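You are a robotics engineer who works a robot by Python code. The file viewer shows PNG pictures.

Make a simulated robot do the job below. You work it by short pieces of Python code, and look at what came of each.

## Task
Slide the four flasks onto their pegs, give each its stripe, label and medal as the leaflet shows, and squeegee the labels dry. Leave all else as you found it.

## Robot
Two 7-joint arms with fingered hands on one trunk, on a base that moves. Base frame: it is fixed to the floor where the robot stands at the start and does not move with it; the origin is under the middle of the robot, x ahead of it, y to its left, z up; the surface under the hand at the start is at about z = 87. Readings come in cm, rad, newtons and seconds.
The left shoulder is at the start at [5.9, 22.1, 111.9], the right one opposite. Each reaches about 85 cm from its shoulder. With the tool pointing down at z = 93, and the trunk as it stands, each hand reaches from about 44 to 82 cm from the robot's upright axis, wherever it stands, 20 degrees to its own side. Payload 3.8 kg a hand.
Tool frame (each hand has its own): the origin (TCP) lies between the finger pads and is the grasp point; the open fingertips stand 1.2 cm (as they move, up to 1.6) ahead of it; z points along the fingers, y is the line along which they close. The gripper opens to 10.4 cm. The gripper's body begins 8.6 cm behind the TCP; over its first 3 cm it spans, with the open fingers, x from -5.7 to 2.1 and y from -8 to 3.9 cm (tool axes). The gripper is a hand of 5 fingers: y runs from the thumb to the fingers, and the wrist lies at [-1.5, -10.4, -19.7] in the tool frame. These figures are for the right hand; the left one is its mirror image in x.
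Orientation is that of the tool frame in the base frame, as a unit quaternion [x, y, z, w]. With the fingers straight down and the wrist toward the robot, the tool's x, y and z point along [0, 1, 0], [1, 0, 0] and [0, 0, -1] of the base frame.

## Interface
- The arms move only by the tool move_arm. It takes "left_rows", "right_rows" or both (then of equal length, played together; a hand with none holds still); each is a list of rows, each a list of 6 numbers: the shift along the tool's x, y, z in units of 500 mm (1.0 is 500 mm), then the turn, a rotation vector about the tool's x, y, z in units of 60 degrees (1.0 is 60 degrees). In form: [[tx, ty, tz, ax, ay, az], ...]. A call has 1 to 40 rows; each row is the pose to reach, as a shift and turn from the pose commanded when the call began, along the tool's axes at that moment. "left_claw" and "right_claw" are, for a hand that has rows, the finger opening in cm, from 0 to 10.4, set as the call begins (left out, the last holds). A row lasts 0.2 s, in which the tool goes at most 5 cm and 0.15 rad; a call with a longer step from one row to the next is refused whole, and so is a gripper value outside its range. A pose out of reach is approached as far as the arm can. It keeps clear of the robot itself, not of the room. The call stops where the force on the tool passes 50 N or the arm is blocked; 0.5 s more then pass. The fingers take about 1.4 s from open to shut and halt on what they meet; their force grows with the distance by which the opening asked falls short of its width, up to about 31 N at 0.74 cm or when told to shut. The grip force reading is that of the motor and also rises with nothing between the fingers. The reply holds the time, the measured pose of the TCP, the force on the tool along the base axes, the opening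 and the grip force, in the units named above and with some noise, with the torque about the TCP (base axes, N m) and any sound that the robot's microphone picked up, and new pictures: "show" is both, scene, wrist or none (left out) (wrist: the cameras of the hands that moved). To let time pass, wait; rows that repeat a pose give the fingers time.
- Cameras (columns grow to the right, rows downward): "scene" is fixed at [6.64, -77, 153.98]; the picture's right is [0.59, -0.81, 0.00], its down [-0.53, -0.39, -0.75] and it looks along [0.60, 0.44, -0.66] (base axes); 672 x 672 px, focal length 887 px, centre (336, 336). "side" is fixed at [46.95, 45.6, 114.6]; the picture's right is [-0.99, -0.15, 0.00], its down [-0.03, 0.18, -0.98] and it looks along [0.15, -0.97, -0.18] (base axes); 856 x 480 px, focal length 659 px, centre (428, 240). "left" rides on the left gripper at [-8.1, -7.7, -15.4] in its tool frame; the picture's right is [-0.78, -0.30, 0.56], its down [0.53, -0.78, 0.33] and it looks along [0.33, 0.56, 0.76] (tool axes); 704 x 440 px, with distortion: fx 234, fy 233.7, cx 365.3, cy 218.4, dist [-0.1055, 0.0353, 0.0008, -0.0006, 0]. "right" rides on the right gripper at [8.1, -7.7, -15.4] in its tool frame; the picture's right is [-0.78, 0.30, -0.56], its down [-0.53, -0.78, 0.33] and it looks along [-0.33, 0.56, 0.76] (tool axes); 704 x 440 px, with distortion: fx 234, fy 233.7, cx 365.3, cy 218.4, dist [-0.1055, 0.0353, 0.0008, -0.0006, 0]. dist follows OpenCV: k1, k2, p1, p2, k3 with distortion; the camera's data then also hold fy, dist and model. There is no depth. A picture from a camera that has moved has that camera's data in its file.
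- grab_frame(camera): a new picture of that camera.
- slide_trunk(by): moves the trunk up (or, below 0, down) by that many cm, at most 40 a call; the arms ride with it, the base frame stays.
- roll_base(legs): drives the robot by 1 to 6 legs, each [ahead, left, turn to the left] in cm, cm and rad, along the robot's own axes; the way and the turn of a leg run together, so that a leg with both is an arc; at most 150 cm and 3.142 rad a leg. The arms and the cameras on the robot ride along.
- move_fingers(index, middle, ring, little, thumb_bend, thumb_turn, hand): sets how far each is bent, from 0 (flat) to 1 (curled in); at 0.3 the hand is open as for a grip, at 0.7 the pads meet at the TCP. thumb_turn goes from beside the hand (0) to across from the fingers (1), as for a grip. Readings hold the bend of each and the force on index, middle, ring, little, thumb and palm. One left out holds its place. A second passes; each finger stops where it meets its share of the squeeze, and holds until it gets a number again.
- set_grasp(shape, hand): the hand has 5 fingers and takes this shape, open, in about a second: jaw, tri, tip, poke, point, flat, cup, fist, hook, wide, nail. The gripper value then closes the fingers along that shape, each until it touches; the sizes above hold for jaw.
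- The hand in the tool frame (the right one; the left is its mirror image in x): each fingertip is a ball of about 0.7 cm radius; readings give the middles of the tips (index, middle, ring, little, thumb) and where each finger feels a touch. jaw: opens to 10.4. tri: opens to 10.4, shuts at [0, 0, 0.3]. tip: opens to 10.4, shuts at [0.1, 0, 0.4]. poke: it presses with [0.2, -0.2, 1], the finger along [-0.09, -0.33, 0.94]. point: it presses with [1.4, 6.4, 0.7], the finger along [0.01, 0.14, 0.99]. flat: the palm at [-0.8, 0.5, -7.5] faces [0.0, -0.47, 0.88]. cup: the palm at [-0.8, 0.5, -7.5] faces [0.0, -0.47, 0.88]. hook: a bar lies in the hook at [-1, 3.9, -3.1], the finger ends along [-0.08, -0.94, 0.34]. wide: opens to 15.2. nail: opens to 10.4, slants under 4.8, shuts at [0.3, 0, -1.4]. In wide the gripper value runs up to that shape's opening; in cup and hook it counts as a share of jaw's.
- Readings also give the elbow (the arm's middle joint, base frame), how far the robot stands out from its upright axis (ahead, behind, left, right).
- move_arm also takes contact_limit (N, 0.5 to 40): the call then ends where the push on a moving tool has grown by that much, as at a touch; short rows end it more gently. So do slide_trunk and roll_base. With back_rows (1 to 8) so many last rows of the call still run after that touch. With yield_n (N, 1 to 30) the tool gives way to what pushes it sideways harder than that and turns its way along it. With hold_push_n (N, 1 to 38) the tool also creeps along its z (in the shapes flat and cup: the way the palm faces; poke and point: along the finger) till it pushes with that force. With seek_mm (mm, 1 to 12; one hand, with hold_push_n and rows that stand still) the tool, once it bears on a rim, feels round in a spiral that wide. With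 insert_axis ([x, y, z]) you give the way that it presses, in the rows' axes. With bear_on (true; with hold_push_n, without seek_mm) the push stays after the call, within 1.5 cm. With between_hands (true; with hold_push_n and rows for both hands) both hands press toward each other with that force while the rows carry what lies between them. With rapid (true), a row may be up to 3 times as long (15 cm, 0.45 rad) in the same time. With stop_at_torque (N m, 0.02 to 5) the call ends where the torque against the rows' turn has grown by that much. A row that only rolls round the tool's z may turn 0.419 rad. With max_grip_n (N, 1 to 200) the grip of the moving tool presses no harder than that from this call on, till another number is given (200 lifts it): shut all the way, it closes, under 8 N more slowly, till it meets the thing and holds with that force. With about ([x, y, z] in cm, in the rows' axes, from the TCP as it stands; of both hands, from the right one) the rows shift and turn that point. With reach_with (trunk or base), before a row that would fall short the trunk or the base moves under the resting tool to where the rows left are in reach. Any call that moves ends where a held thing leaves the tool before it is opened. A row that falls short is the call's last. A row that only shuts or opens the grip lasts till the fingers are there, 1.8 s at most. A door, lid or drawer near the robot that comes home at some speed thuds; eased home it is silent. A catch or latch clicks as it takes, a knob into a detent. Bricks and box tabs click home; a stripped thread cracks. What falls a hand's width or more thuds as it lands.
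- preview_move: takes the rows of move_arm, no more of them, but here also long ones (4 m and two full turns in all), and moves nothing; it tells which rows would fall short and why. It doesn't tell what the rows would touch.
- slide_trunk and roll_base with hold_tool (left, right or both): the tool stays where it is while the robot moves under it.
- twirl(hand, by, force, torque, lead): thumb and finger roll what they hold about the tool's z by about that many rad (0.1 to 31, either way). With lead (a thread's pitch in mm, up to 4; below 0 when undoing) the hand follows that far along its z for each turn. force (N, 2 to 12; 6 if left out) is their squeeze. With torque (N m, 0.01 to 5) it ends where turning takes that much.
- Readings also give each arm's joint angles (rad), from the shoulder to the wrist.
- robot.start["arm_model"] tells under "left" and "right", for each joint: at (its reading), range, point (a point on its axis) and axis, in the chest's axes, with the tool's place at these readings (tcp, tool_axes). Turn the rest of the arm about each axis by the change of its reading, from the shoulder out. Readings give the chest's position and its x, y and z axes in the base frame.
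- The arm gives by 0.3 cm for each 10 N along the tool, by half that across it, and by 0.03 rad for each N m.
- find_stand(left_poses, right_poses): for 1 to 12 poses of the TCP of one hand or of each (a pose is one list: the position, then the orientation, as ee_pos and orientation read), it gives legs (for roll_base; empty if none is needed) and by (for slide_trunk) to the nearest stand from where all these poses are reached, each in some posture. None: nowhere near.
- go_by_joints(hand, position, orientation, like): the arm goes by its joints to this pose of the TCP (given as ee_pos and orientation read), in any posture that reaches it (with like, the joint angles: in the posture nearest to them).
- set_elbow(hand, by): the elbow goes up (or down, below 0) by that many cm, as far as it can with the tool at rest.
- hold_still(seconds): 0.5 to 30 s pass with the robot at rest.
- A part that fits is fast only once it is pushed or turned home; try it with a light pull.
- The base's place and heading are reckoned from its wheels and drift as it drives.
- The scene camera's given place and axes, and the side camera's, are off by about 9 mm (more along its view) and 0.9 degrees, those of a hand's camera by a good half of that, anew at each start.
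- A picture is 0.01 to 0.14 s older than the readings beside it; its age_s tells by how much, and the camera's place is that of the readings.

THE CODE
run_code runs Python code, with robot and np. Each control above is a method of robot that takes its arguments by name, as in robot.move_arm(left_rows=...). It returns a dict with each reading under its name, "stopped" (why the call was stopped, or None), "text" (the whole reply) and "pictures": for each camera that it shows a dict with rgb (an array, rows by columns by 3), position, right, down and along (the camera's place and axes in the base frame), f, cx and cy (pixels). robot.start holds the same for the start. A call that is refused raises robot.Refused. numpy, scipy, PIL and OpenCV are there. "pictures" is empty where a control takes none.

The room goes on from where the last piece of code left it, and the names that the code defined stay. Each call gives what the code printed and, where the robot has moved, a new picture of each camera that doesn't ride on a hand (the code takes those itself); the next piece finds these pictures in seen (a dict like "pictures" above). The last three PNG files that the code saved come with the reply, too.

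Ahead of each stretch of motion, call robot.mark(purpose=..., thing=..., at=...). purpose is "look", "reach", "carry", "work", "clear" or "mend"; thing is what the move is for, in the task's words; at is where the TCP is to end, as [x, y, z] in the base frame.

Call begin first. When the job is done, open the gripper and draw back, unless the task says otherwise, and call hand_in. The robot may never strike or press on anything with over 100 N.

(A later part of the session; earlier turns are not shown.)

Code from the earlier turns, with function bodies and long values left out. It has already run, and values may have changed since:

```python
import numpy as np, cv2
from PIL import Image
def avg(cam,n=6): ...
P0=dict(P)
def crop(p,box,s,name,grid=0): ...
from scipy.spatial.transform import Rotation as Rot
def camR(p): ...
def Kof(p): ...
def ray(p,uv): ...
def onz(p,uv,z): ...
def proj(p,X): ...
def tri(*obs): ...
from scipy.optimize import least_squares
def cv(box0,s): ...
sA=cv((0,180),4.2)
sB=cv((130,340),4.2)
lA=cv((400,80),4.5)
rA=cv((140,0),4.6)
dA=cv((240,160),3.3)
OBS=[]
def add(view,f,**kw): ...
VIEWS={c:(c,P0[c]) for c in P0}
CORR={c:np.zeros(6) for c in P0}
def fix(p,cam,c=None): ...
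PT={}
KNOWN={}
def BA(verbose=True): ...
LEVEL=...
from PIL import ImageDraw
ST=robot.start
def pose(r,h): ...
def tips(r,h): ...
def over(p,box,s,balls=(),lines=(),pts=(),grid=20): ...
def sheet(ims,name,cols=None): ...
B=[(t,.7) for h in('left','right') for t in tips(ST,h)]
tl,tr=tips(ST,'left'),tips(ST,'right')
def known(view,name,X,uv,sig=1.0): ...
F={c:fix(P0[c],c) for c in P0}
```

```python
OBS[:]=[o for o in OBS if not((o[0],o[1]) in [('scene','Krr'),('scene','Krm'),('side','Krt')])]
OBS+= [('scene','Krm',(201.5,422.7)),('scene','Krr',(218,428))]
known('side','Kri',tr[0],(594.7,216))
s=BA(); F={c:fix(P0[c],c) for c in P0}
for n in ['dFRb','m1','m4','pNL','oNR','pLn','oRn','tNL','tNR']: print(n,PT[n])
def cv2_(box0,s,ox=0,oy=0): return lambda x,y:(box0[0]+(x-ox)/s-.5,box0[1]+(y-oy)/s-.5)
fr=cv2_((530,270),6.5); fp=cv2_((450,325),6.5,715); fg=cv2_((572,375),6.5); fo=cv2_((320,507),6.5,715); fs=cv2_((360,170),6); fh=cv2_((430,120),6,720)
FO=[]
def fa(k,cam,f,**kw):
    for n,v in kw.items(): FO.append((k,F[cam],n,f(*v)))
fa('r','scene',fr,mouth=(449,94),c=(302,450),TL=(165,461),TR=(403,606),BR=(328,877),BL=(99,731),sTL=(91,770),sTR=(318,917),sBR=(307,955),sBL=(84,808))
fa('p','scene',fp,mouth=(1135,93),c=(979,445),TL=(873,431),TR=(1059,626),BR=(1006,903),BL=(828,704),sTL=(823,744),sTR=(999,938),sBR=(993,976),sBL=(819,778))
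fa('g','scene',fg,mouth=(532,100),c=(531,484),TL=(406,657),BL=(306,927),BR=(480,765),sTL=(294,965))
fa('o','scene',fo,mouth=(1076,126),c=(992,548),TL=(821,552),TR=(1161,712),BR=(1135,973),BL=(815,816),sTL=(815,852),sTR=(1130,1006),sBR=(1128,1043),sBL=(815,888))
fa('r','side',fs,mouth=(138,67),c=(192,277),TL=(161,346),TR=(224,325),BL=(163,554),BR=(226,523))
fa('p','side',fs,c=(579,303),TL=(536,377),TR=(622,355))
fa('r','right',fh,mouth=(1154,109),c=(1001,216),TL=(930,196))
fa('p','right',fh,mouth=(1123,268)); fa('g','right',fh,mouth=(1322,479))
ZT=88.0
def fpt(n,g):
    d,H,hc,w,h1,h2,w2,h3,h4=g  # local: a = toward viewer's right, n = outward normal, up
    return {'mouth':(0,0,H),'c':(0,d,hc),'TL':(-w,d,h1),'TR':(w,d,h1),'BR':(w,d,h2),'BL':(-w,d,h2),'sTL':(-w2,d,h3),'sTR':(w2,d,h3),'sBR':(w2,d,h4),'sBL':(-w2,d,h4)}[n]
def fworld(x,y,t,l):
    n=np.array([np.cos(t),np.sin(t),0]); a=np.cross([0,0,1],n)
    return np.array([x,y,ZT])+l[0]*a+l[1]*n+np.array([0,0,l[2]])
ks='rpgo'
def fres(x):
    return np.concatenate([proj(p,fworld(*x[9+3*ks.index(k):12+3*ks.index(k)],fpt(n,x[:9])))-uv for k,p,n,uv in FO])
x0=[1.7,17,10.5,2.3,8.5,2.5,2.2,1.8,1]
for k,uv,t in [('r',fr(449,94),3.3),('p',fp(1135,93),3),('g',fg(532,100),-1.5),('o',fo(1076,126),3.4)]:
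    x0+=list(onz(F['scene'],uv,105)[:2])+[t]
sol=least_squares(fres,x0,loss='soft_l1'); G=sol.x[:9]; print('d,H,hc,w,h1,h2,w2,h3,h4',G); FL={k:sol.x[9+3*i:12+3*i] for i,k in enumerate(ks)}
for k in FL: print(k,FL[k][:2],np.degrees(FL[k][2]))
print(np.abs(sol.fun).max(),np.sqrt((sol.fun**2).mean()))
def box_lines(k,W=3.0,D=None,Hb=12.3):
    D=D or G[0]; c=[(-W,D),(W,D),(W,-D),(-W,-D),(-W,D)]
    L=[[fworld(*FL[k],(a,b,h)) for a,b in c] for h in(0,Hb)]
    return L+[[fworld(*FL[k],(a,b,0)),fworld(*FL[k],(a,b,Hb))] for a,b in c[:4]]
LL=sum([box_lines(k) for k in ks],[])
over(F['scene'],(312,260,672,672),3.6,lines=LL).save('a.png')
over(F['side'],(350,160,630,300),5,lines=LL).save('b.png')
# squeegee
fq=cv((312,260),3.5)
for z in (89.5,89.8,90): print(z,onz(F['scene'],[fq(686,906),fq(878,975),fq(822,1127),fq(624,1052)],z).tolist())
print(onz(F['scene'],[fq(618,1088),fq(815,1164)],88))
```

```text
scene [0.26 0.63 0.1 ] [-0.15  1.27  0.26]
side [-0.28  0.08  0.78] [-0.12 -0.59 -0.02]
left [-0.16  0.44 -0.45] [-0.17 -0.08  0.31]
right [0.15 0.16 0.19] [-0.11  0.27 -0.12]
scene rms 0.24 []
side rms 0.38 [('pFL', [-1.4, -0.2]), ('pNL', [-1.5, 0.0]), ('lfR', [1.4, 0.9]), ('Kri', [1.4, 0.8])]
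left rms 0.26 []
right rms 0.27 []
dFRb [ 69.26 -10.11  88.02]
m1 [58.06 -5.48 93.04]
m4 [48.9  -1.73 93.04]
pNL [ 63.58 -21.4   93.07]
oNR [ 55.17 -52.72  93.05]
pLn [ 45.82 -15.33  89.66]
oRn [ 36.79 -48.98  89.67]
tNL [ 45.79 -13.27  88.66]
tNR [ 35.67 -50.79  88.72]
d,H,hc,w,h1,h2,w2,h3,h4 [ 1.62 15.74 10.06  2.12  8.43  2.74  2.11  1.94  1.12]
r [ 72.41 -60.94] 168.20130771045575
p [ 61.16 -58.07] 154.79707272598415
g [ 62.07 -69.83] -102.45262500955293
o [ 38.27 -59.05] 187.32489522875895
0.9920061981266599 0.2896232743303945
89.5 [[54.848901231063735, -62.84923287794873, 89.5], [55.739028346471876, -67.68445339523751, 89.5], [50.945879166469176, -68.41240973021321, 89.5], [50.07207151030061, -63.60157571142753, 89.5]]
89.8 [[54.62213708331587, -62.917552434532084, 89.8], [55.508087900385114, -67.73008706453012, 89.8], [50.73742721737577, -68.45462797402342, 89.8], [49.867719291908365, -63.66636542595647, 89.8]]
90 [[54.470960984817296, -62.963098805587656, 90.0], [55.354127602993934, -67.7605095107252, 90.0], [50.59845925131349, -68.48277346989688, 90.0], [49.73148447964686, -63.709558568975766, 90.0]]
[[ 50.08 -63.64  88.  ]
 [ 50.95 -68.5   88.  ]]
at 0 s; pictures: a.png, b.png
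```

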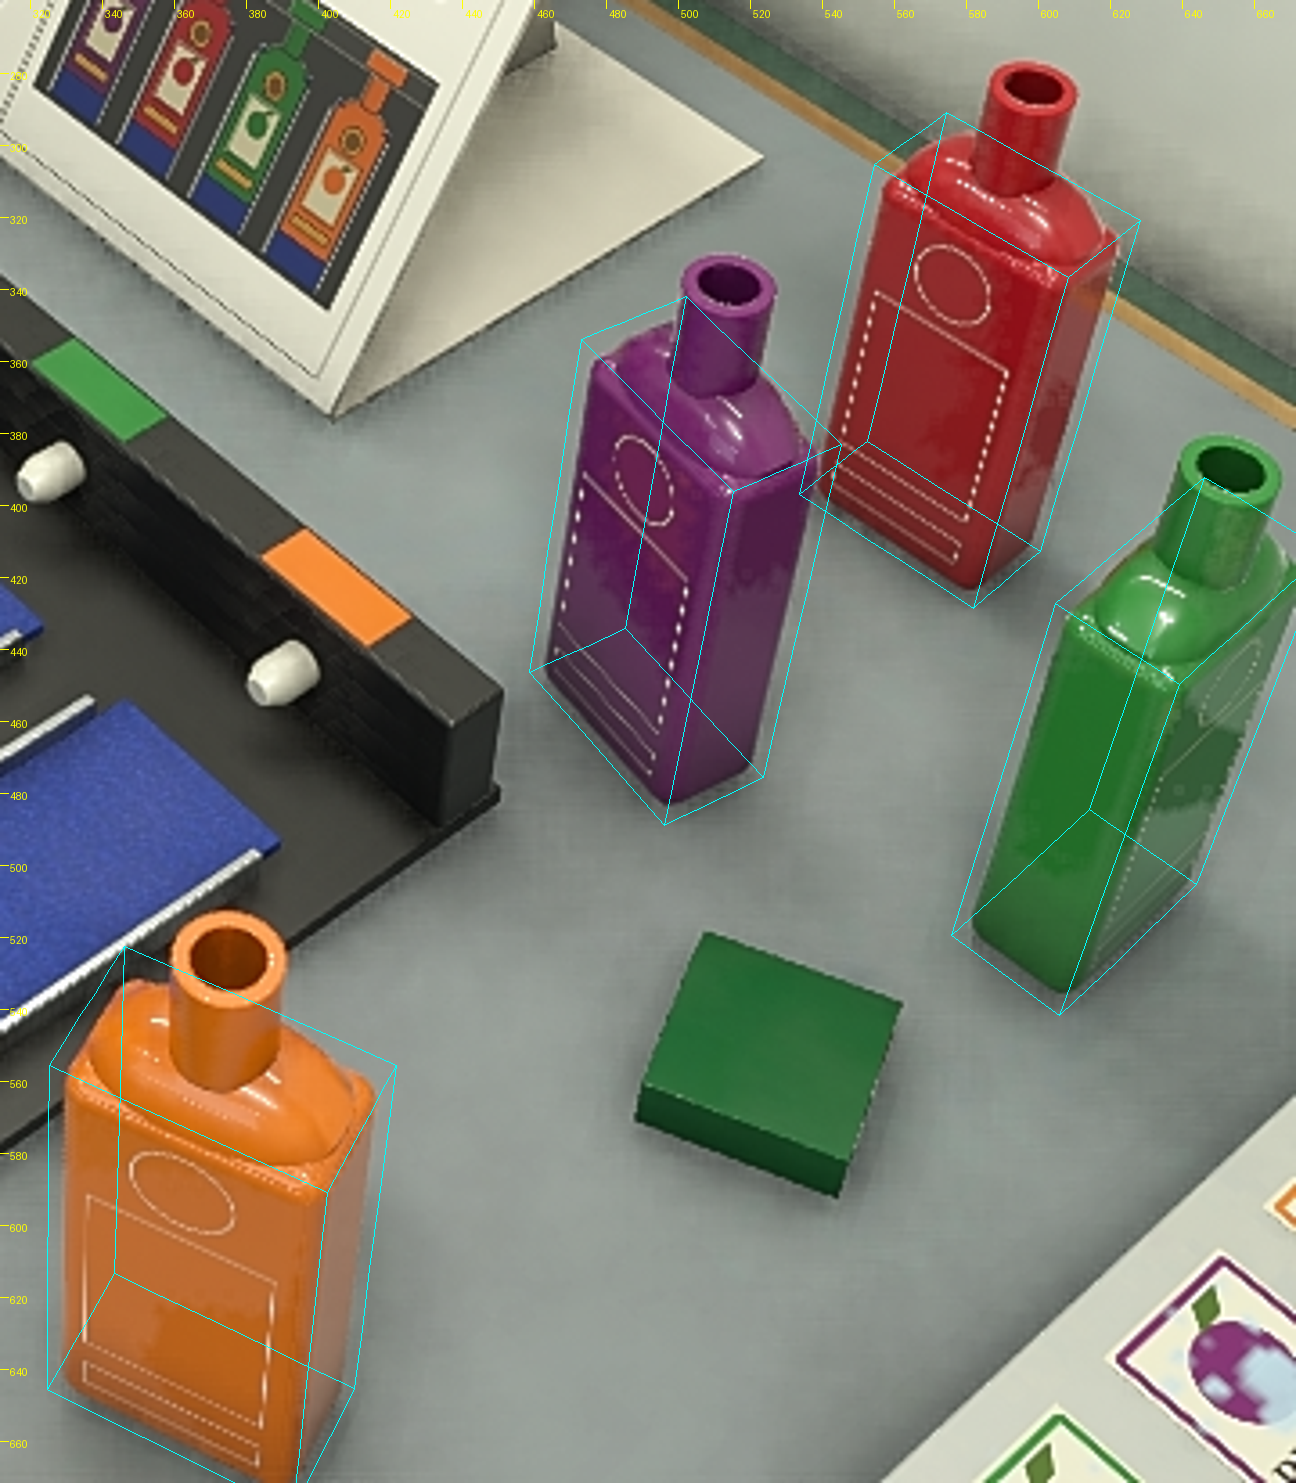

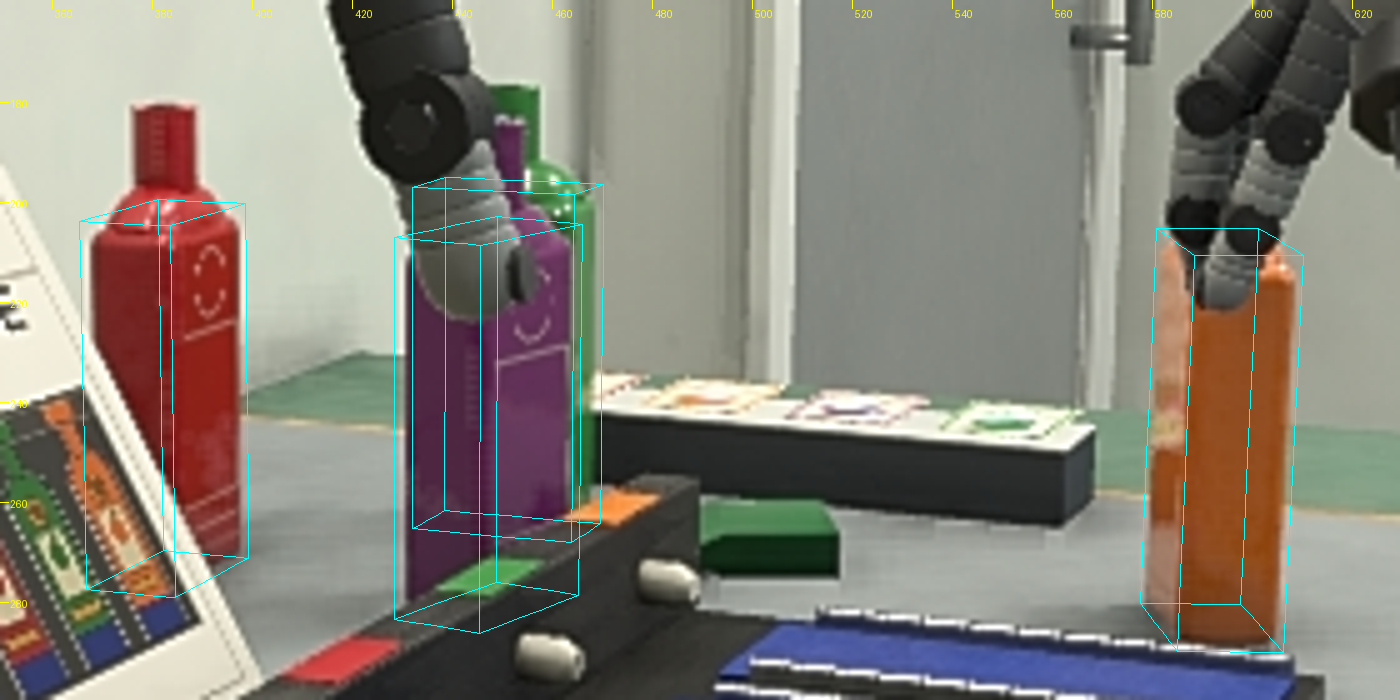

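```python
add('scene',sA,pegp=(888,509),pegr=(1101,696),bpR=(902,646),bpL=(773,529),brL=(975,713),brR=(1117,845),bgL=(1202,921),bgR=(1361,1069))
add('scene',sB,pegg=(795,235),pego=(1064,472),boL=(911,480),boR=(1092,649))
add('side',dA,pegp=(537,574),pegr=(650,499),pegg=(743,438),pego=(819,389),bpL=(548,664),bpR=(625,604),brL=(665,576),brR=(729,527),bgL=(761,502),bgR=(809,465))
add('right',rA,pegp=(697,331),pegr=(881,533),pegg=(1055,729),bpL=(587,311),bpR=(707,441),brL=(771,513),bgL=(952,712),bgR=(1061,832))
add('left',lA,bpL=(685,603),bpR=(950,526),brL=(1149,476))
s=BA(); F={c:fix(P0[c],c) for c in P0}
def trayframe():
    global U,V,O
    d=sum(PT[a+b+'f']-PT[a+b+'n'] for a in 'prgo' for b in 'LR'); d[2]=0; d/=np.linalg.norm(d)
    e=(PT['pNL']+PT['pFL']+PT['pLn']+PT['pLf'])-(PT['oNR']+PT['oFR']+PT['oRn']+PT['oRf'])
    U=d; V=np.cross([0,0,1],U); O=np.mean([PT[a+b] for a in 'prgo' for b in('NL','NR')],0); O[2]=0
trayframe(); print(U,np.degrees(np.arctan2(U[1],U[0])),O)
T=lambda X:np.array([(X-O)@U,(X-O)@V,X[2]])
W=lambda u,v,z:O+u*U+v*V+np.array([0,0,z])
for n in sorted(PT): print(n,T(PT[n]),end=' | ')
print()
print('table edge',onz(F['right'],[(0,40),(110,145),(240,258),(330,335),(425,420)],88))
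print('mat edge',onz(F['right'],[(10,8),(330,307),(462,419)],88))
print('table corner',onz(F['side'],[(678,251),(662,266),(421,230)],88))
fb=cv((420,170),5.5)
print('stand bottom',onz(F['side'],[fb(783,524),fb(819,494),fb(400,503)],88))
for z in (91,91.5,92):
    print(z,'side',onz(F['side'],[fb(785,442),fb(820,412),fb(270,399)],z).tolist())
    print(z,'scene',onz(F['scene'],[(556,671),(671,563),(604.5,649.3),(618,636.5),(649.7,606),(662,594)],z).round(2).tolist())
print('base', [onz(F['right'],[(150,335),(170,338),(120,290)],z).round(1).tolist() for z in (5,25)])
print(T(np.array([0,0,0.])))
```

```text
scene [0.21 0.65 0.11] [-0.12  1.3   0.22]
side [-0.29  0.06  0.79] [-0.14 -0.58 -0.03]
left [-0.14  0.43 -0.45] [-0.18 -0.12  0.31]
right [0.15 0.16 0.19] [-0.11  0.26 -0.13]
scene rms 0.26 []
side rms 0.37 [('pFL', [-1.5, -0.2]), ('pNL', [-1.5, 0.0]), ('Kri', [1.5, 0.7])]
left rms 0.25 []
right rms 0.27 []
[ 0.97 -0.26  0.  ] -15.053938229815419 [ 59.4  -37.01   0.  ]
bgL [-3.7  -1.73 89.18] | bgR [-3.63 -7.73 89.09] | bpL [-3.69 17.27 89.15] | bpR [-3.62 11.21 89.12] | brL [-3.68  7.8  89.14] | brR [-3.7   1.68 89.13] | dFL [ 2.92 32.19 92.91] | dFR [ 2.49 28.38 92.9 ] | dFRb [ 2.57 28.59 87.98] | dNL [-20.26  35.08  92.89] | dNR [-20.71  31.34  92.88] | gFL [ 1.47 -2.79 93.04] | gFR [ 1.5  -6.7  93.03] | gLf [-4.65 -1.45 89.68] | gLn [-18.72  -1.48  89.66] | gNL [ 0.   -2.77 93.05] | gNR [ 0.04 -6.71 93.04] | gRf [-4.66 -7.97 89.66] | gRn [-18.74  -7.96  89.67] | lfL [ 8.27 35.58 88.62] | lfR [ 8.32 -6.43 88.67] | m1 [-9.49 30.1  93.04] | m2 [-12.77  30.52  93.04] | m3 [-16.04  30.94  93.03] | m4 [-19.3   31.35  93.04] | oFL [  1.53 -12.19  93.03] | oFR [  1.53 -16.2   93.05] | oLf [ -4.64 -10.97  89.66] | oLn [-18.71 -10.92  89.67] | oNL [ -0.01 -12.22  93.02] | oNR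 [  0.   -16.25  93.04] | oRf [ -4.63 -17.45  89.65] | oRn [-18.73 -17.43  89.66] | pFL [ 1.43 16.17 93.04] | pFR [ 1.45 12.25 93.03] | pLf [-4.66 17.47 89.67] | pLn [-18.75  17.42  89.65] | pNL [-0.02 16.17 93.06] | pNR [ 0.   12.26 93.04] | pRf [-4.68 10.97 89.67] | pRn [-18.73  10.96  89.66] | pegg [-1.8  -4.71 90.79] | pego [ -1.78 -14.16  90.74] | pegp [-1.84 14.22 90.86] | pegr [-1.81  4.76 90.83] | rFL [ 1.48  6.73 93.04] | rFR [ 1.48  2.79 93.02] | rLf [-4.68  7.98 89.67] | rLn [-18.72   7.97  89.67] | rNL [-0.03  6.73 93.03] | rNR [ 0.01  2.78 93.03] | rRf [-4.67  1.49 89.67] | rRn [-18.74   1.51  89.65] | s1i [ 1.89 31.09 93.04] | s1t [ 1.32 26.77 93.03] | s2i [-0.78 31.42 93.03] | s2t [-1.35 27.07 93.05] | s3i [-3.42 31.79 93.03] | s3t [-4.03 27.4  93.04] | s4i [-6.1  32.11 93.02] | s4t [-6.73 27.7  93.02] | tNL [-19.31  19.4   88.65] | tNR [-19.33 -19.46  88.71] | 
table edge [[ 40.74  -5.78  88.  ]
 [ 36.68 -15.81  88.  ]
 [ 32.82 -32.84  88.  ]
 [ 29.38 -46.88  88.  ]
 [ 23.57 -66.21  88.  ]]
mat edge [[ 44.16  -3.62  88.  ]
 [ 32.49 -45.5   88.  ]
 [ 25.09 -74.93  88.  ]]
table corner [[  19.38  -88.76   88.  ]
 [  24.88  -74.57   88.  ]
 [  73.63 -104.79   88.  ]]
stand bottom [[ 42.4  -72.8   88.  ]
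 [ 41.04 -77.62  88.  ]
 [ 54.94 -74.01  88.  ]]
91 side [[42.48773945463641, -71.44355023526978, 91.0], [41.15735704620002, -76.70936548951624, 91.0], [59.552364163832905, -76.15531599626527, 91.0]]
91 scene [[43.28, -72.5, 91.0], [57.57, -76.28, 91.0], [47.05, -74.78, 91.0], [48.66, -75.22, 91.0], [52.66, -76.27, 91.0], [54.28, -76.69, 91.0]]
91.5 side [[42.59166272491983, -68.95749871791688, 91.5], [41.28971029184867, -74.11078467456684, 91.5], [59.29162020984839, -73.568575095422, 91.5]]
91.5 scene [[42.98, -72.54, 91.5], [57.16, -76.29, 91.5], [46.72, -74.8, 91.5], [48.33, -75.24, 91.5], [52.29, -76.28, 91.5], [53.9, -76.7, 91.5]]
92 side [[42.695585995203245, -66.47144720056397, 92.0], [41.422063537497316, -71.51220385961741, 92.0], [59.03087625586387, -70.98183419457877, 92.0]]
92 scene [[42.69, -72.58, 92.0], [56.75, -76.3, 92.0], [46.4, -74.82, 92.0], [47.99, -75.25, 92.0], [51.92, -76.29, 92.0], [53.52, -76.7, 92.0]]
base [[[14.4, -22.1, 5.0], [15.5, -28.0, 5.0], [23.4, -5.8, 5.0]], [[16.5, -24.0, 25.0], [17.4, -28.8, 25.0], [23.9, -10.6, 25.0]]]
[-66.98  20.32   0.  ]
at 0 s; pictures: none, as the robot has not moved
```

```python
Z=np.array([0,0,1.])
def unit(v): v=np.array(v,float); return v/np.linalg.norm(v)
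def Ryz(y,z):
    z=unit(z); y=unit(np.array(y)-np.dot(y,z)*z); return np.c_[np.cross(y,z),y,z]
def Q(R): return Rot.from_matrix(R).as_quat().tolist()
def PL(p,R): return list(map(float,p))+Q(R)
rad=np.radians
SLOT={'p':14.22,'r':4.74,'g':-4.72,'o':-14.2}
def flask_frame(k):
    x,y,t=FL[k]; n=np.array([np.cos(t),np.sin(t),0]); return np.array([x,y,ZT]),n,Z
def grasp_of(b,n,up,hg=9.8,phi=18,off=.5):
    z=-n*np.cos(rad(phi))-up*np.sin(rad(phi)); y=np.cross(-n,up)
    return b+up*hg+n*off,Ryz(y,z)
def lying(k,back=0,lift=0): return W(-15.74-back,SLOT[k],90.76+lift),Z,U
def pinch(d,theta,psi=0):
    # d: horizontal direction from the pinch toward the sticker; thumb on top
    z=d*np.cos(rad(theta))-Z*np.sin(rad(theta)); y=-Z*np.cos(rad(theta))-d*np.sin(rad(theta))
    return Ryz(y,z)@Rot.from_rotvec([0,rad(psi),0]).as_matrix()
picks=[PL(*grasp_of(*flask_frame(k))) for k in 'oprg']
places=[PL(*grasp_of(*lying(k))) for k in 'oprg']
labs=[PL(W(u,-45.5,91),pinch(V,35)) for u in (-.7,17)]
labp=[PL(W(-12.3,SLOT[k],95),pinch(U,35)) for k in 'po']
strs=[PL(PT[n],pinch(V,40)) for n in('s1t','m4')]
strp=[PL(W(-14.2,SLOT[k]-1.6,95),pinch(V,40)) for k in 'po']
for name,kw in [('opr',dict(right_poses=picks[:3]+places)),('all flasks',dict(right_poses=picks+places)),('labels',dict(right_poses=labs+labp)),('flask+labels',dict(right_poses=picks+places+labs+labp)),
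   ('stripes R',dict(right_poses=strs+strp)),('stripes L',dict(left_poses=strs+strp)),('labels R+stripes L',dict(right_poses=labs+labp+[places[1],picks[3]],left_poses=strs+strp)),('all R',dict(right_poses=labs+labp+strs+strp))]:
    try:
        r=robot.find_stand(**kw); print(name,r['text'])
    except Exception as e: print(name,'ERR',e)
```

```text
opr legs: [[7.5, 0.0, 0.0]]
by: -10.0
all flasks legs: [[7.5, -37.5, 0.0], [0.0, 0.0, 1.571]]
by: 10.0
labels legs: [[0.0, -45.0, 0.0], [0.0, 0.0, 0.524]]
by: 0.0
flask+labels legs: None
by: None
stripes R legs: [[7.5, 0.0, 0.0]]
by: 0.0
stripes L legs: [[7.5, -37.5, 0.0], [0.0, 0.0, -0.262]]
by: 0.0
labels R+stripes L legs: None
by: None
all R legs: None
by: None
at 0 s; pictures: scene, side
```

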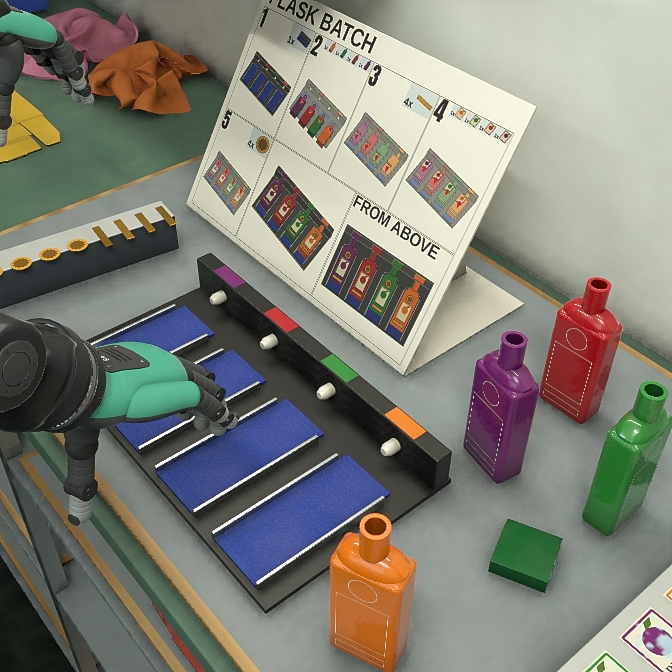

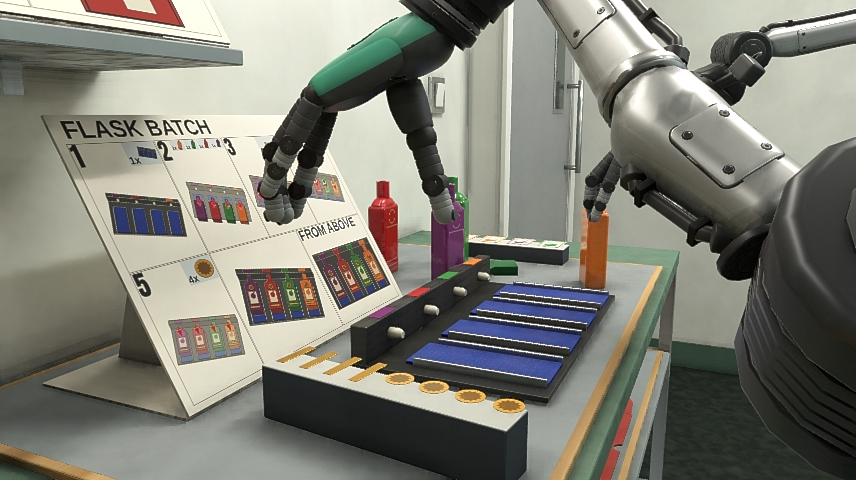

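```python
AM=ST['arm_model']
print(ST['chest position'],ST['chest axes'])
def chest(r): return np.array(r['chest position'],float),np.array(r['chest axes'],float).T
C0p,C0R=chest(ST)
class Arm:
    def __init__(s,h):
        m=AM[h]; s.q0=np.array(m['at']); s.lo,s.hi=np.array(m['range']).T; s.P=np.array(m['point']); s.A=np.array([unit(a) for a in m['axis']]); s.t=np.array(m['tcp']); s.R=np.array(m['tool_axes']).T
    def fk(s,q):
        R=np.eye(3);t=np.zeros(3);ps=[];ax=[]
        for i in range(7):
            ps.append(R@s.P[i]+t); ax.append(R@s.A[i])
            Ri=cv2.Rodrigues(s.A[i]*(q[i]-s.q0[i]))[0]; t=R@(s.P[i]-Ri@s.P[i])+t; R=R@Ri
        return R@s.t+t,R@s.R,np.array(ps),np.array(ax)
    def ik(s,p,R,q,C,it=60,null=.0):
        p=C[1].T@(p-C[0]); R=C[1].T@R; q=np.array(q,float)
        for _ in range(it):
            t,Rt,ps,ax=s.fk(q); e=np.r_[(p-t),20*cv2.Rodrigues(R@Rt.T)[0].ravel()]
            if np.linalg.norm(e)<.02 and not null: break
            J=np.vstack([np.cross(ax,t-ps).T,20*ax.T]); Ji=J.T@np.linalg.inv(J@J.T+4*np.eye(6)); dq=Ji@e
            if null:
                mid=(s.lo+s.hi)/2; x=(q-mid)/((s.hi-s.lo)/2); dq+=(np.eye(7)-np.linalg.pinv(J)@J)@(-null*x**5)
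            dq*=min(1,.3/max(1e-9,np.abs(dq).max())); q=np.clip(q+dq,s.lo+.03,s.hi-.03)
        t,Rt,ps,ax=s.fk(q); e=np.r_[(p-t),20*cv2.Rodrigues(R@Rt.T)[0].ravel()]
        return q,np.linalg.norm(e),ps@C[1].T+C[0]
ARM={h:Arm(h) for h in('left','right')}
for h in ARM:
    t,R,ps,ax=ARM[h].fk(ARM[h].q0); print(h,C0R@t+C0p,(ps@C0R.T+C0p).round(1).tolist()); print((C0R@R).round(2)); print('wrist in tool',(ps[5]-t)@R,ax[6]@R)
def wrist(p,R,h='right'): return p+R@np.array([-1.5 if h=='right' else 1.5,-10.4,-19.7])
def unPL(l): return np.array(l[:3]),Rot.from_quat(l[3:]).as_matrix()
for nm,L in [('picks',picks),('places',places),('labs',labs),('labp',labp),('strs',strs),('strp',strp)]:
    for l in L:
        p,R=unPL(l); w=wrist(p,R); q,e,ps=ARM['right'].ik(p,R,ARM['right'].q0,(C0p,C0R),200,.05)
        print(nm,'wrist',w,T(w),'d',np.linalg.norm(w-ps[1]).round(1),'err',round(e,2),q)
```

```text
[1.99, -0.01, 112.61] [[0.9851, 0.0, -0.1721], [0.0, 1.0, 0.0001], [0.1721, -0.0001, 0.9851]]
left [ 59.56  -2.12 107.56] [[5.9, 15.2, 111.9], [5.9, 22.1, 111.9], [14.5, 22.7, 110.2], [35.0, 22.0, 108.0], [41.4, 15.1, 113.6], [49.1, -0.6, 127.3], [52.4, -0.6, 122.9]]
[[-0.  1. -0.]
 [ 1.  0. -0.]
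 [-0. -0. -1.]]
wrist in tool [  1.5  -10.45 -19.73] [-0.  -0.6 -0.8]
right [ 33.86 -40.61 102.03] [[5.9, -15.2, 111.9], [5.9, -22.1, 111.9], [0.7, -27.7, 116.2], [-9.1, -42.4, 126.9], [1.6, -44.0, 126.3], [23.4, -42.1, 121.8], [26.7, -42.1, 117.4]]
[[ 0.  1.  0.]
 [ 1. -0.  0.]
 [ 0. -0. -1.]]
wrist in tool [ -1.5  -10.45 -19.72] [-0.   0.6  0.8]
picks wrist [ 17.4  -51.25 102.46] [-36.87 -24.65 102.46] d 32.7 err 0.0 [ 0.7   2.33 -1.4   2.23  2.4   0.72  1.01]
picks wrist [ 47.76 -40.27 102.46] [-10.4   -6.17 102.46] d 46.6 err 20.14 [-1.12  1.85  1.07  1.79  2.83  1.54  0.13]
picks wrist [ 55.25 -46.73 102.46] [ -1.49 -10.46 102.46] d 56.0 err 23.71 [-1.12  2.04  1.12  1.33  2.83  1.07  0.05]
picks wrist [ 47.66 -86.83 102.46] [  1.6  -51.15 102.46] d 77.6 err 11.52 [ 1.49  0.99 -0.18  0.06  1.7  -1.42 -0.29]
places wrist [ 57.18 -40.35 110.46] [ -1.28  -3.8  110.46] d 54.4 err 0.0 [-0.83  2.41  0.48  1.21  1.76 -1.67  1.9 ]
places wrist [ 64.56 -12.91 110.46] [ -1.28  24.62 110.46] d 59.4 err 14.6 [-1.12  2.54  1.07  0.99  1.76 -1.98  2.29]
places wrist [ 62.1  -22.06 110.46] [ -1.28  15.14 110.46] d 56.2 err 4.87 [-1.12  2.54  0.99  1.1   1.69 -1.95  2.18]
places wrist [ 59.64 -31.2  110.46] [ -1.28   5.68 110.46] d 54.5 err 0.05 [-0.92  2.54  0.64  1.2   1.81 -1.76  2.05]
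labs wrist [ 42.82 -90.21 110.82] [ -2.2  -55.67 110.82] d 77.5 err 13.97 [-1.12  2.03  0.5   0.13  2.83 -1.39  0.83]
labs wrist [ 59.91 -94.8  110.82] [ 15.5  -55.67 110.82] d 90.6 err 26.61 [-1.12  2.19  0.67  0.06  2.83 -1.17  0.95]
labp wrist [ 41.79 -16.   114.82] [-22.47  15.72 114.82] d 36.5 err 0.0 [-0.66  2.35  0.85  2.08  1.61 -1.15 -1.72]
labp wrist [ 34.41 -43.44 114.82] [-22.47 -12.7  114.82] d 35.7 err 0.0 [ 0.94  1.89 -0.81  2.12  1.58 -1.18 -2.53]
strs wrist [ 64.   -19.23 113.66] [ -0.18  18.36 113.66] d 58.2 err 10.26 [-1.12  2.54  1.15  1.    2.1  -1.27  2.28]
strs wrist [ 45.27  -9.46 113.67] [-20.8   22.94 113.67] d 41.4 err 0.9 [-0.86  2.54  1.01  1.88  2.   -1.    2.91]
strp wrist [ 45.34 -28.87 115.63] [-15.7    4.21 115.63] d 40.2 err 0.0 [-0.48  2.15  0.58  1.93  2.1  -1.1   2.42]
strp wrist [ 37.96 -56.31 115.63] [-15.7  -24.21 115.63] d 47.0 err 0.0 [ 0.6   1.84 -0.54  1.62  2.03 -1.42  1.72]
at 0 s; pictures: none, as the robot has not moved
```

```python
def rv(a,t): return Rot.from_rotvec(np.outer(np.atleast_1d(t),a)).as_matrix()
wrap=lambda x:(x+np.pi)%(2*np.pi)-np.pi
def dec3(M,a,b,c):
    b=unit(b-a*(a@b)); e=np.cross(b,a); b0=np.arctan2(c@e,c@a); Fm=np.c_[e,b,a]
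    N=Fm.T@(M@rv(b,b0)[0])@Fm
    be=np.arccos(np.clip(N[:,2,2],-1,1)); al=np.arctan2(N[:,1,2],N[:,0,2]); ga=np.arctan2(N[:,2,1],-N[:,2,0])
    return [wrap(np.c_[al,be-b0,ga]),wrap(np.c_[al+np.pi,-be-b0,ga+np.pi])]
for h,A in ARM.items():
    A.t0,A.R0,A.p0,A.a0=A.fk(np.zeros(7)); A.S=A.p0[1]; A.Wt=(A.p0[5]-A.t0)@A.R0
    A.q4=np.linspace(A.lo[3],A.hi[3],300); A.w4=rv(A.a0[3],A.q4)@(A.p0[5]-A.p0[3])+A.p0[3]-A.S; A.d4=np.linalg.norm(A.w4,axis=1)
    i=A.d4.argmax(); A.q4=A.q4[i:];A.d4=A.d4[i:]; print(h,A.d4[[0,-1]],A.q4[0])
def allik(h,p,R,C,n=72):
    A=ARM[h]; pc=C[1].T@(p-C[0]); Rc=C[1].T@R; w=pc+Rc@A.Wt-A.S; d=np.linalg.norm(w)
    if not A.d4[-1]<d<A.d4[0]: return np.zeros((0,7)),np.zeros((0,3)),d
    q4=np.interp(-d,-A.d4,A.q4); R4=rv(A.a0[3],q4)[0]; w0=R4@(A.p0[5]-A.p0[3])+A.p0[3]-A.S
    ax=np.cross(w0,w); R0=rv(unit(ax),np.arctan2(np.linalg.norm(ax),w0@w))[0]
    Ms=rv(unit(w),np.linspace(-np.pi,np.pi,n,endpoint=False))@R0
    El=Ms@(A.p0[3]-A.S)+A.S; Mw=np.transpose(Ms@R4,(0,2,1))@(Rc@A.R0.T)
    qs=[];es=[]
    for s3 in dec3(Ms,*A.a0[:3]):
        for w3 in dec3(Mw,*A.a0[4:]):
            qs.append(np.c_[s3,np.full(n,q4),w3]); es.append(El)
    qs=np.vstack(qs);es=np.vstack(es); ok=((qs>A.lo)&(qs<A.hi)).all(1)
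    return qs[ok],es[ok],d
def best(h,p,R,C,zmin=100):
    qs,es,d=allik(h,p,R,C); A=ARM[h]
    if not len(qs): return -max(d-A.d4[0],0)/10-.01,None,None,d
    ew=es@C[1].T+C[0]; sg=1 if h=='left' else -1
    m=np.minimum(qs-A.lo,A.hi-qs); m[:,3]=np.minimum((A.d4[0]-d)/10,A.hi[3]-qs[:,3]); m=m.min(1)
    m=np.minimum(m,(ew[:,2]-zmin)/10); m=np.minimum(m,np.maximum(es[:,1]*sg-18,es[:,0]-22)/10)
    i=m.argmax(); return m[i],qs[i],ew[i],d
def Cat(x,y,t,dz=0):
    Rz=rv(Z,t)[0]; return Rz@C0p+np.array([x,y,dz]),Rz@C0R
for nm,L in [('picks',picks),('places',places),('labs',labs),('labp',labp),('strs',strs),('strp',strp)]:
    for l in L:
        m,q,e,d=best('right',*unPL(l),(C0p,C0R)); print(nm,round(m,2),q,e,round(d,1))
im1=over(F['right'],(0,150,330,440),3,grid=20); im2=over(F['left'],(200,360,704,440),2.8,grid=20); im1.save('a.png'); im2.save('b.png')
over(F['side'],(560,220,856,480),4).save('c.png')
```

```text
left [62.28 25.02] 0.1923977591973244
right [62.28 25.03] 0.1923977591973244
picks 0.28 [2.62 0.4  2.08 2.23 2.56 1.35 1.87] [ 23.57 -35.86 130.93] 32.7
picks 0.3 [-0.66  2.26  0.21  1.65 -2.56  1.25  0.48] [ 22.03 -44.19 122.62] 46.6
picks 0.37 [ 1.89 -0.04  2.13  1.1  -2.35  0.17  1.73] [ 35.1  -23.6  114.55] 55.9
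picks -1.54 None None 77.6
places 0.26 [ 2.14 -0.14  2.28  1.21  0.15  1.19 -1.89] [ 33.59 -20.18 121.51] 54.5
places 0.11 [ 2.03  0.13 -2.41  0.8  -1.11  1.9  -1.  ] [ 34.53 -23.9  118.17] 59.4
places 0.15 [ 2.11  0.43 -2.35  1.08 -1.29  1.86 -1.  ] [ 32.28 -32.3  119.83] 56.2
places 0.18 [ 2.17  0.66 -2.38  1.2  -1.43  1.82 -1.08] [ 28.99 -38.31 120.08] 54.5
labs -1.53 None None 77.5
labs -2.84 None None 90.6
labp 0.43 [ 2.25  0.9  -2.04  2.08 -1.64  1.32  1.42] [ 24.29 -43.29 120.59] 36.5
labp 0.4 [ 0.51  2.12 -0.54  2.12 -1.37  0.92  0.58] [  3.71 -47.83 125.91] 35.7
strs 0.41 [ 2.01  0.38 -2.1   0.92 -0.93  1.26 -0.92] [ 33.37 -30.53 117.96] 58.2
strs 0.63 [ 2.03  0.68 -1.84  1.88 -1.35  1.2  -0.15] [ 29.72 -38.13 118.1 ] 41.4
strp 0.58 [ 2.01  1.2  -1.77  1.93 -1.34  1.4  -0.6 ] [ 18.8  -48.32 114.86] 40.2
strp 0.65 [ 0.45  1.92 -0.48  1.62 -1.01  1.35 -1.46] [  6.08 -50.02 121.04] 47.0
at 0 s; pictures: a.png, b.png, c.png
```

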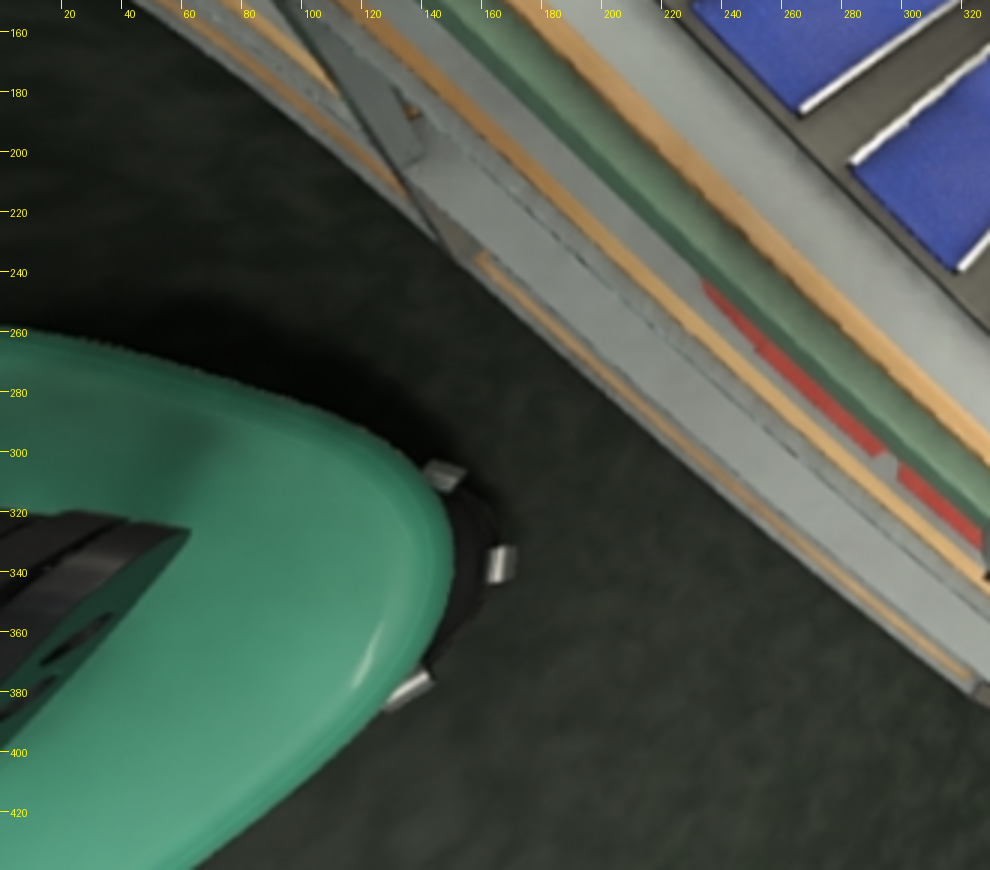

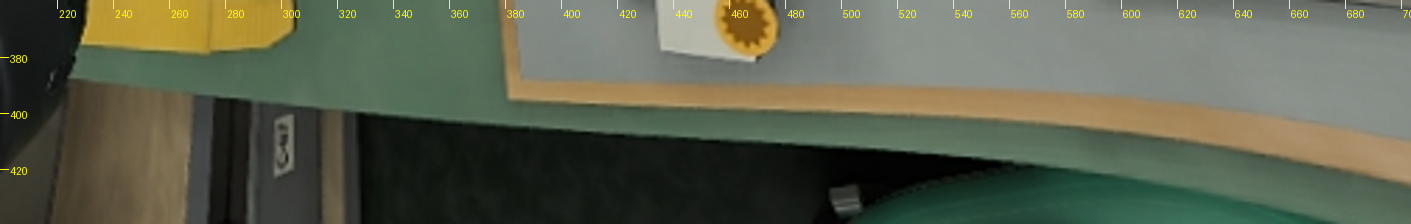

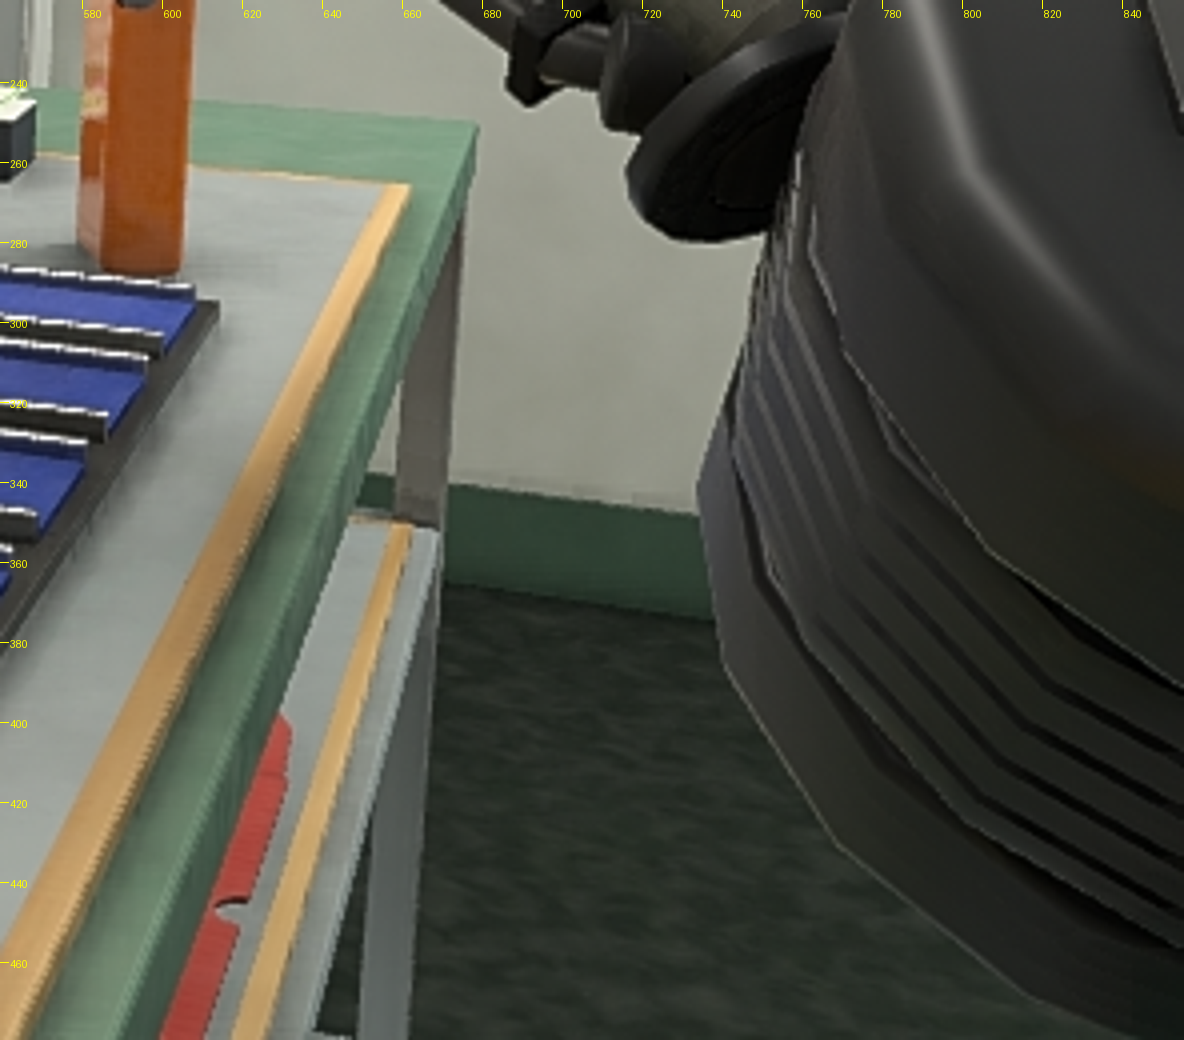

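```python
for z in (10,20,30):
    print(z,onz(F['right'],[(0,258),(40,264),(80,277),(120,291),(143,310),(151,340),(140,370),(100,412),(65,438)],z)[:,:2].round(0).tolist(), onz(F['left'],[(510,438),(540,424),(575,419)],z)[:,:2].round(0).tolist())
print('rollers',onz(F['right'],[(148,307),(170,337),(138,380)],8),onz(F['left'],[(501,429)],8))
print('edge u',[T(x).round(1).tolist() for x in onz(F['right'],[(0,36),(148,150),(240,232),(330,315)],88)],[T(x).round(1).tolist() for x in onz(F['left'],[(300,397),(400,406),(500,413),(600,422)],88)])
for z in (0,10,15,20): print('low shelf',z,[T(x).round(1).tolist() for x in onz(F['right'],[(48,150),(160,248),(250,322),(325,381)],z)])
HT=np.arctan2(U[1],U[0])
def stand(u,v,t,dz=0):
    p=W(u,v,0); return Cat(p[0],p[1],HT+rad(t),dz)
def score(C,tasks): return [best(h,p,R,C)[0] for h,p,R in tasks]
tk={'flaskR':[('right',*unPL(l)) for l in picks+places],'labR':[('right',*unPL(l)) for l in labs+labp],'strR':[('right',*unPL(l)) for l in strs+strp],'strL':[('left',*unPL(l)) for l in strs+strp]}
for nm in tk:
    out=[]
    for u in (-62,-56):
        for v in range(-50,31,10):
            for t in (-20,0,20):
                out.append((round(min(score(stand(u,v,t),tk[nm])),2),u,v,t))
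    print(nm,sorted(out)[::-1][:8])
```

```text
10 [[23.0, 18.0], [24.0, 12.0], [23.0, 3.0], [23.0, -7.0], [21.0, -16.0], [14.0, -24.0], [6.0, -27.0], [-4.0, -25.0], [-8.0, -23.0]] [[18.0, 18.0], [20.0, 6.0], [19.0, -4.0]]
20 [[23.0, 13.0], [24.0, 8.0], [24.0, 0.0], [24.0, -10.0], [21.0, -18.0], [15.0, -25.0], [8.0, -27.0], [-1.0, -26.0], [-5.0, -24.0]] [[21.0, 15.0], [22.0, 5.0], [22.0, -5.0]]
30 [[23.0, 9.0], [24.0, 4.0], [24.0, -3.0], [24.0, -12.0], [22.0, -19.0], [16.0, -25.0], [10.0, -28.0], [2.0, -27.0], [-2.0, -25.0]] [[24.0, 13.0], [25.0, 3.0], [25.0, -5.0]]
rollers [[ 21.83 -16.43   8.  ]
 [ 16.01 -27.9    8.  ]
 [  3.22 -27.71   8.  ]] [19.91 19.84  8.  ]
edge u [[-25.9, 25.7, 88.0], [-25.3, 12.7, 88.0], [-24.6, -0.6, 88.0], [-24.6, -15.8, 88.0]] [[-24.8, 63.5, 88.0], [-24.8, 42.8, 88.0], [-24.9, 29.9, 88.0], [-24.7, 21.2, 88.0]]
low shelf 0 [[-24.1, 76.2, 0.0], [-25.6, 26.2, 0.0], [-24.2, -21.2, 0.0], [-23.6, -66.9, 0.0]]
low shelf 10 [[-24.9, 69.4, 10.0], [-26.3, 23.6, 10.0], [-25.0, -19.7, 10.0], [-24.4, -61.6, 10.0]]
low shelf 15 [[-25.2, 65.9, 15.0], [-26.6, 22.3, 15.0], [-25.4, -19.0, 15.0], [-24.8, -58.9, 15.0]]
low shelf 20 [[-25.6, 62.5, 20.0], [-26.9, 21.0, 20.0], [-25.7, -18.3, 20.0], [-25.2, -56.3, 20.0]]
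flaskR [(-0.01, -56, 10, 20), (-0.01, -56, 0, 20), (np.float64(-0.23), -62, 0, 20), (np.float64(-0.33), -56, 10, 0), (np.float64(-0.44), -62, 10, 20), (np.float64(-0.55), -56, 0, 0), (np.float64(-0.56), -56, -10, 20), (np.float64(-0.72), -56, 20, 20)]
labR [(np.float64(0.02), -56, -20, 20), (np.float64(-0.21), -56, -10, 20), (np.float64(-0.44), -62, -20, 20), (np.float64(-0.48), -56, -20, 0), (np.float64(-0.55), -56, -30, 20), (np.float64(-0.69), -56, 0, 20), (np.float64(-0.75), -56, -10, 0), (np.float64(-0.76), -62, -10, 20)]
strR [(np.float64(0.51), -62, 30, 0), (np.float64(0.4), -62, 10, 20), (np.float64(0.38), -56, 20, 0), (np.float64(0.33), -56, 10, 0), (np.float64(0.31), -56, 30, -20), (np.float64(0.31), -62, 20, 20), (np.float64(0.29), -56, 30, 0), (np.float64(0.27), -62, 20, 0)]
strL [(np.float64(0.45), -56, -20, 0), (np.float64(0.44), -62, -20, -20), (np.float64(0.34), -62, -10, -20), (np.float64(0.33), -56, -10, 0), (np.float64(0.32), -56, -30, 0), (np.float64(0.29), -56, -30, -20), (np.float64(0.27), -62, -30, -20), (np.float64(0.25), -62, -10, 0)]
at 0 s; pictures: none, as the robot has not moved
```

```python
np.set_printoptions(legacy='1.25')
def sc(C,h,L): return np.array([best(h,p,R,C)[0] for p,R in L])
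for phi in (8,14,20):
    print('init phi',phi,sc((C0p,C0R),'right',[grasp_of(*flask_frame(k),phi=phi) for k in 'opr']),sc((C0p,C0R),'right',[grasp_of(*lying(k),phi=phi) for k in 'opr']))
for st in [(-54,-20,10),(-54,-20,20),(-54,-25,15),(-54,-15,20),(-55,-28,25),(-54,-30,10)]:
  for dz in (0,8):
    C=stand(*st,dz); print(st,dz)
    print('  R pick prg',sc(C,'right',[grasp_of(*flask_frame(k),phi=15) for k in 'prg']),'place',sc(C,'right',[grasp_of(*lying(k),phi=15) for k in 'prg']),
     ' L pick pr',sc(C,'left',[grasp_of(*flask_frame(k),phi=15) for k in 'pr']),'place',sc(C,'left',[grasp_of(*lying(k),phi=15) for k in 'pr']))
    print('  lab',sc(C,'right',[(W(u,-45.5,91),pinch(V,40)) for u in(-.7,17)]),sc(C,'right',[(W(-12.3,SLOT[k],95),pinch(U,40)) for k in 'prgo']),'strL',sc(C,'left',[unPL(l) for l in strs+strp]))
for X in [(15,-8,55),(20,-8,55),(25,-8,55),(20,-8,70),(15,-8,80)]: print(X,proj(F['right'],X))
```

```text
init phi 8 [0.32 0.35 0.37] [0.33 0.22 0.22]
init phi 14 [0.29 0.37 0.37] [0.27 0.15 0.2 ]
init phi 20 [0.27 0.3  0.37] [0.27 0.08 0.13]
(-54, -20, 10) 0
  R pick prg [0.16 0.35 0.42] place [-1.56 -0.78 -0.05]  L pick pr [0.74 0.66] place [0.43 0.58]
  lab [0.7 0.1] [-0.01  0.17  0.5   0.44] strL [0.52 0.56 0.45 0.44]
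(-54, -20, 10) 8
  R pick prg [0.12 0.3  0.61] place [-1.61 -0.84 -0.12]  L pick pr [0.83 0.61] place [0.44 0.64]
  lab [0.72 0.05] [-0.01  0.17  0.49  0.45] strL [0.49 0.58 0.52 0.44]
(-54, -20, 20) 0
  R pick prg [0.08 0.28 0.71] place [-1.21 -0.42  0.11]  L pick pr [0.72 0.36] place [0.15 0.43]
  lab [0.64 0.39] [0.02 0.4  0.62 0.3 ] strL [0.14 0.5  0.51 0.24]
(-54, -20, 20) 8
  R pick prg [0.1  0.28 0.71] place [-1.26 -0.48  0.16]  L pick pr [0.69 0.3 ] place [0.08 0.35]
  lab [0.67 0.33] [0.02 0.4  0.62 0.3 ] strL [0.11 0.56 0.55 0.25]
(-54, -25, 15) 0
  R pick prg [0.12 0.32 0.43] place [-1.82 -1.01 -0.25]  L pick pr [0.79 0.64] place [0.14 0.47]
  lab [0.63 0.35] [-0.23  0.1   0.44  0.53] strL [0.18 0.53 0.47 0.46]
(-54, -25, 15) 8
  R pick prg [0.12 0.34 0.75] place [-1.87 -1.07 -0.31]  L pick pr [0.89 0.59] place [0.06 0.41]
  lab [0.67 0.29] [-0.23  0.09  0.44  0.53] strL [0.16 0.6  0.53 0.48]
(-54, -15, 20) 0
  R pick prg [0.09 0.26 0.69] place [-0.79 -0.02  0.18]  L pick pr [0.58 0.21] place [0.32 0.51]
  lab [0.7  0.24] [0.24 0.55 0.44 0.16] strL [0.25 0.48 0.53 0.08]
(-54, -15, 20) 8
  R pick prg [0.07 0.28 0.59] place [-0.85 -0.08  0.23]  L pick pr [0.56 0.15] place [0.24 0.43]
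  lab [0.76 0.18] [0.24 0.54 0.44 0.16] strL [0.22 0.56 0.56 0.08]
(-55, -28, 25) 0
  R pick prg [0.08 0.27 0.72] place [-1.77 -0.95 -0.17]  L pick pr [0.75 0.35] place [-0.46 -0.09]
  lab [0.53 0.58] [-0.23  0.23  0.55  0.51] strL [-0.41  0.55  0.53  0.35]
(-55, -28, 25) 8
  R pick prg [0.09 0.29 0.85] place [-1.82 -1.01 -0.23]  L pick pr [0.71 0.2 ] place [-0.53 -0.17]
  lab [0.57 0.53] [-0.23  0.23  0.55  0.51] strL [-0.43  0.62  0.6   0.35]
(-54, -30, 10) 0
  R pick prg [0.05 0.2  0.55] place [-2.42 -1.6  -0.83]  L pick pr [0.69 0.9 ] place [0.07 0.42]
  lab [0.67 0.23] [-0.85 -0.01  0.15  0.48] strL [0.18 0.63 0.42 0.56]
(-54, -30, 10) 8
  R pick prg [0.05 0.08 0.76] place [-2.47 -1.66 -0.88]  L pick pr [0.79 0.85] place [-0.02  0.42]
  lab [0.7  0.18] [-0.85 -0.01  0.15  0.48] strL [0.15 0.65 0.54 0.56]
(15, -8, 55) [-62.5  337.63]
(20, -8, 55) [  8.76 295.59]
(25, -8, 55) [ 54.   265.36]
(20, -8, 70) [-161.7   297.83]
(15, -8, 80) [-2368.88   705.2 ]
at 0 s; pictures: none, as the robot has not moved
```

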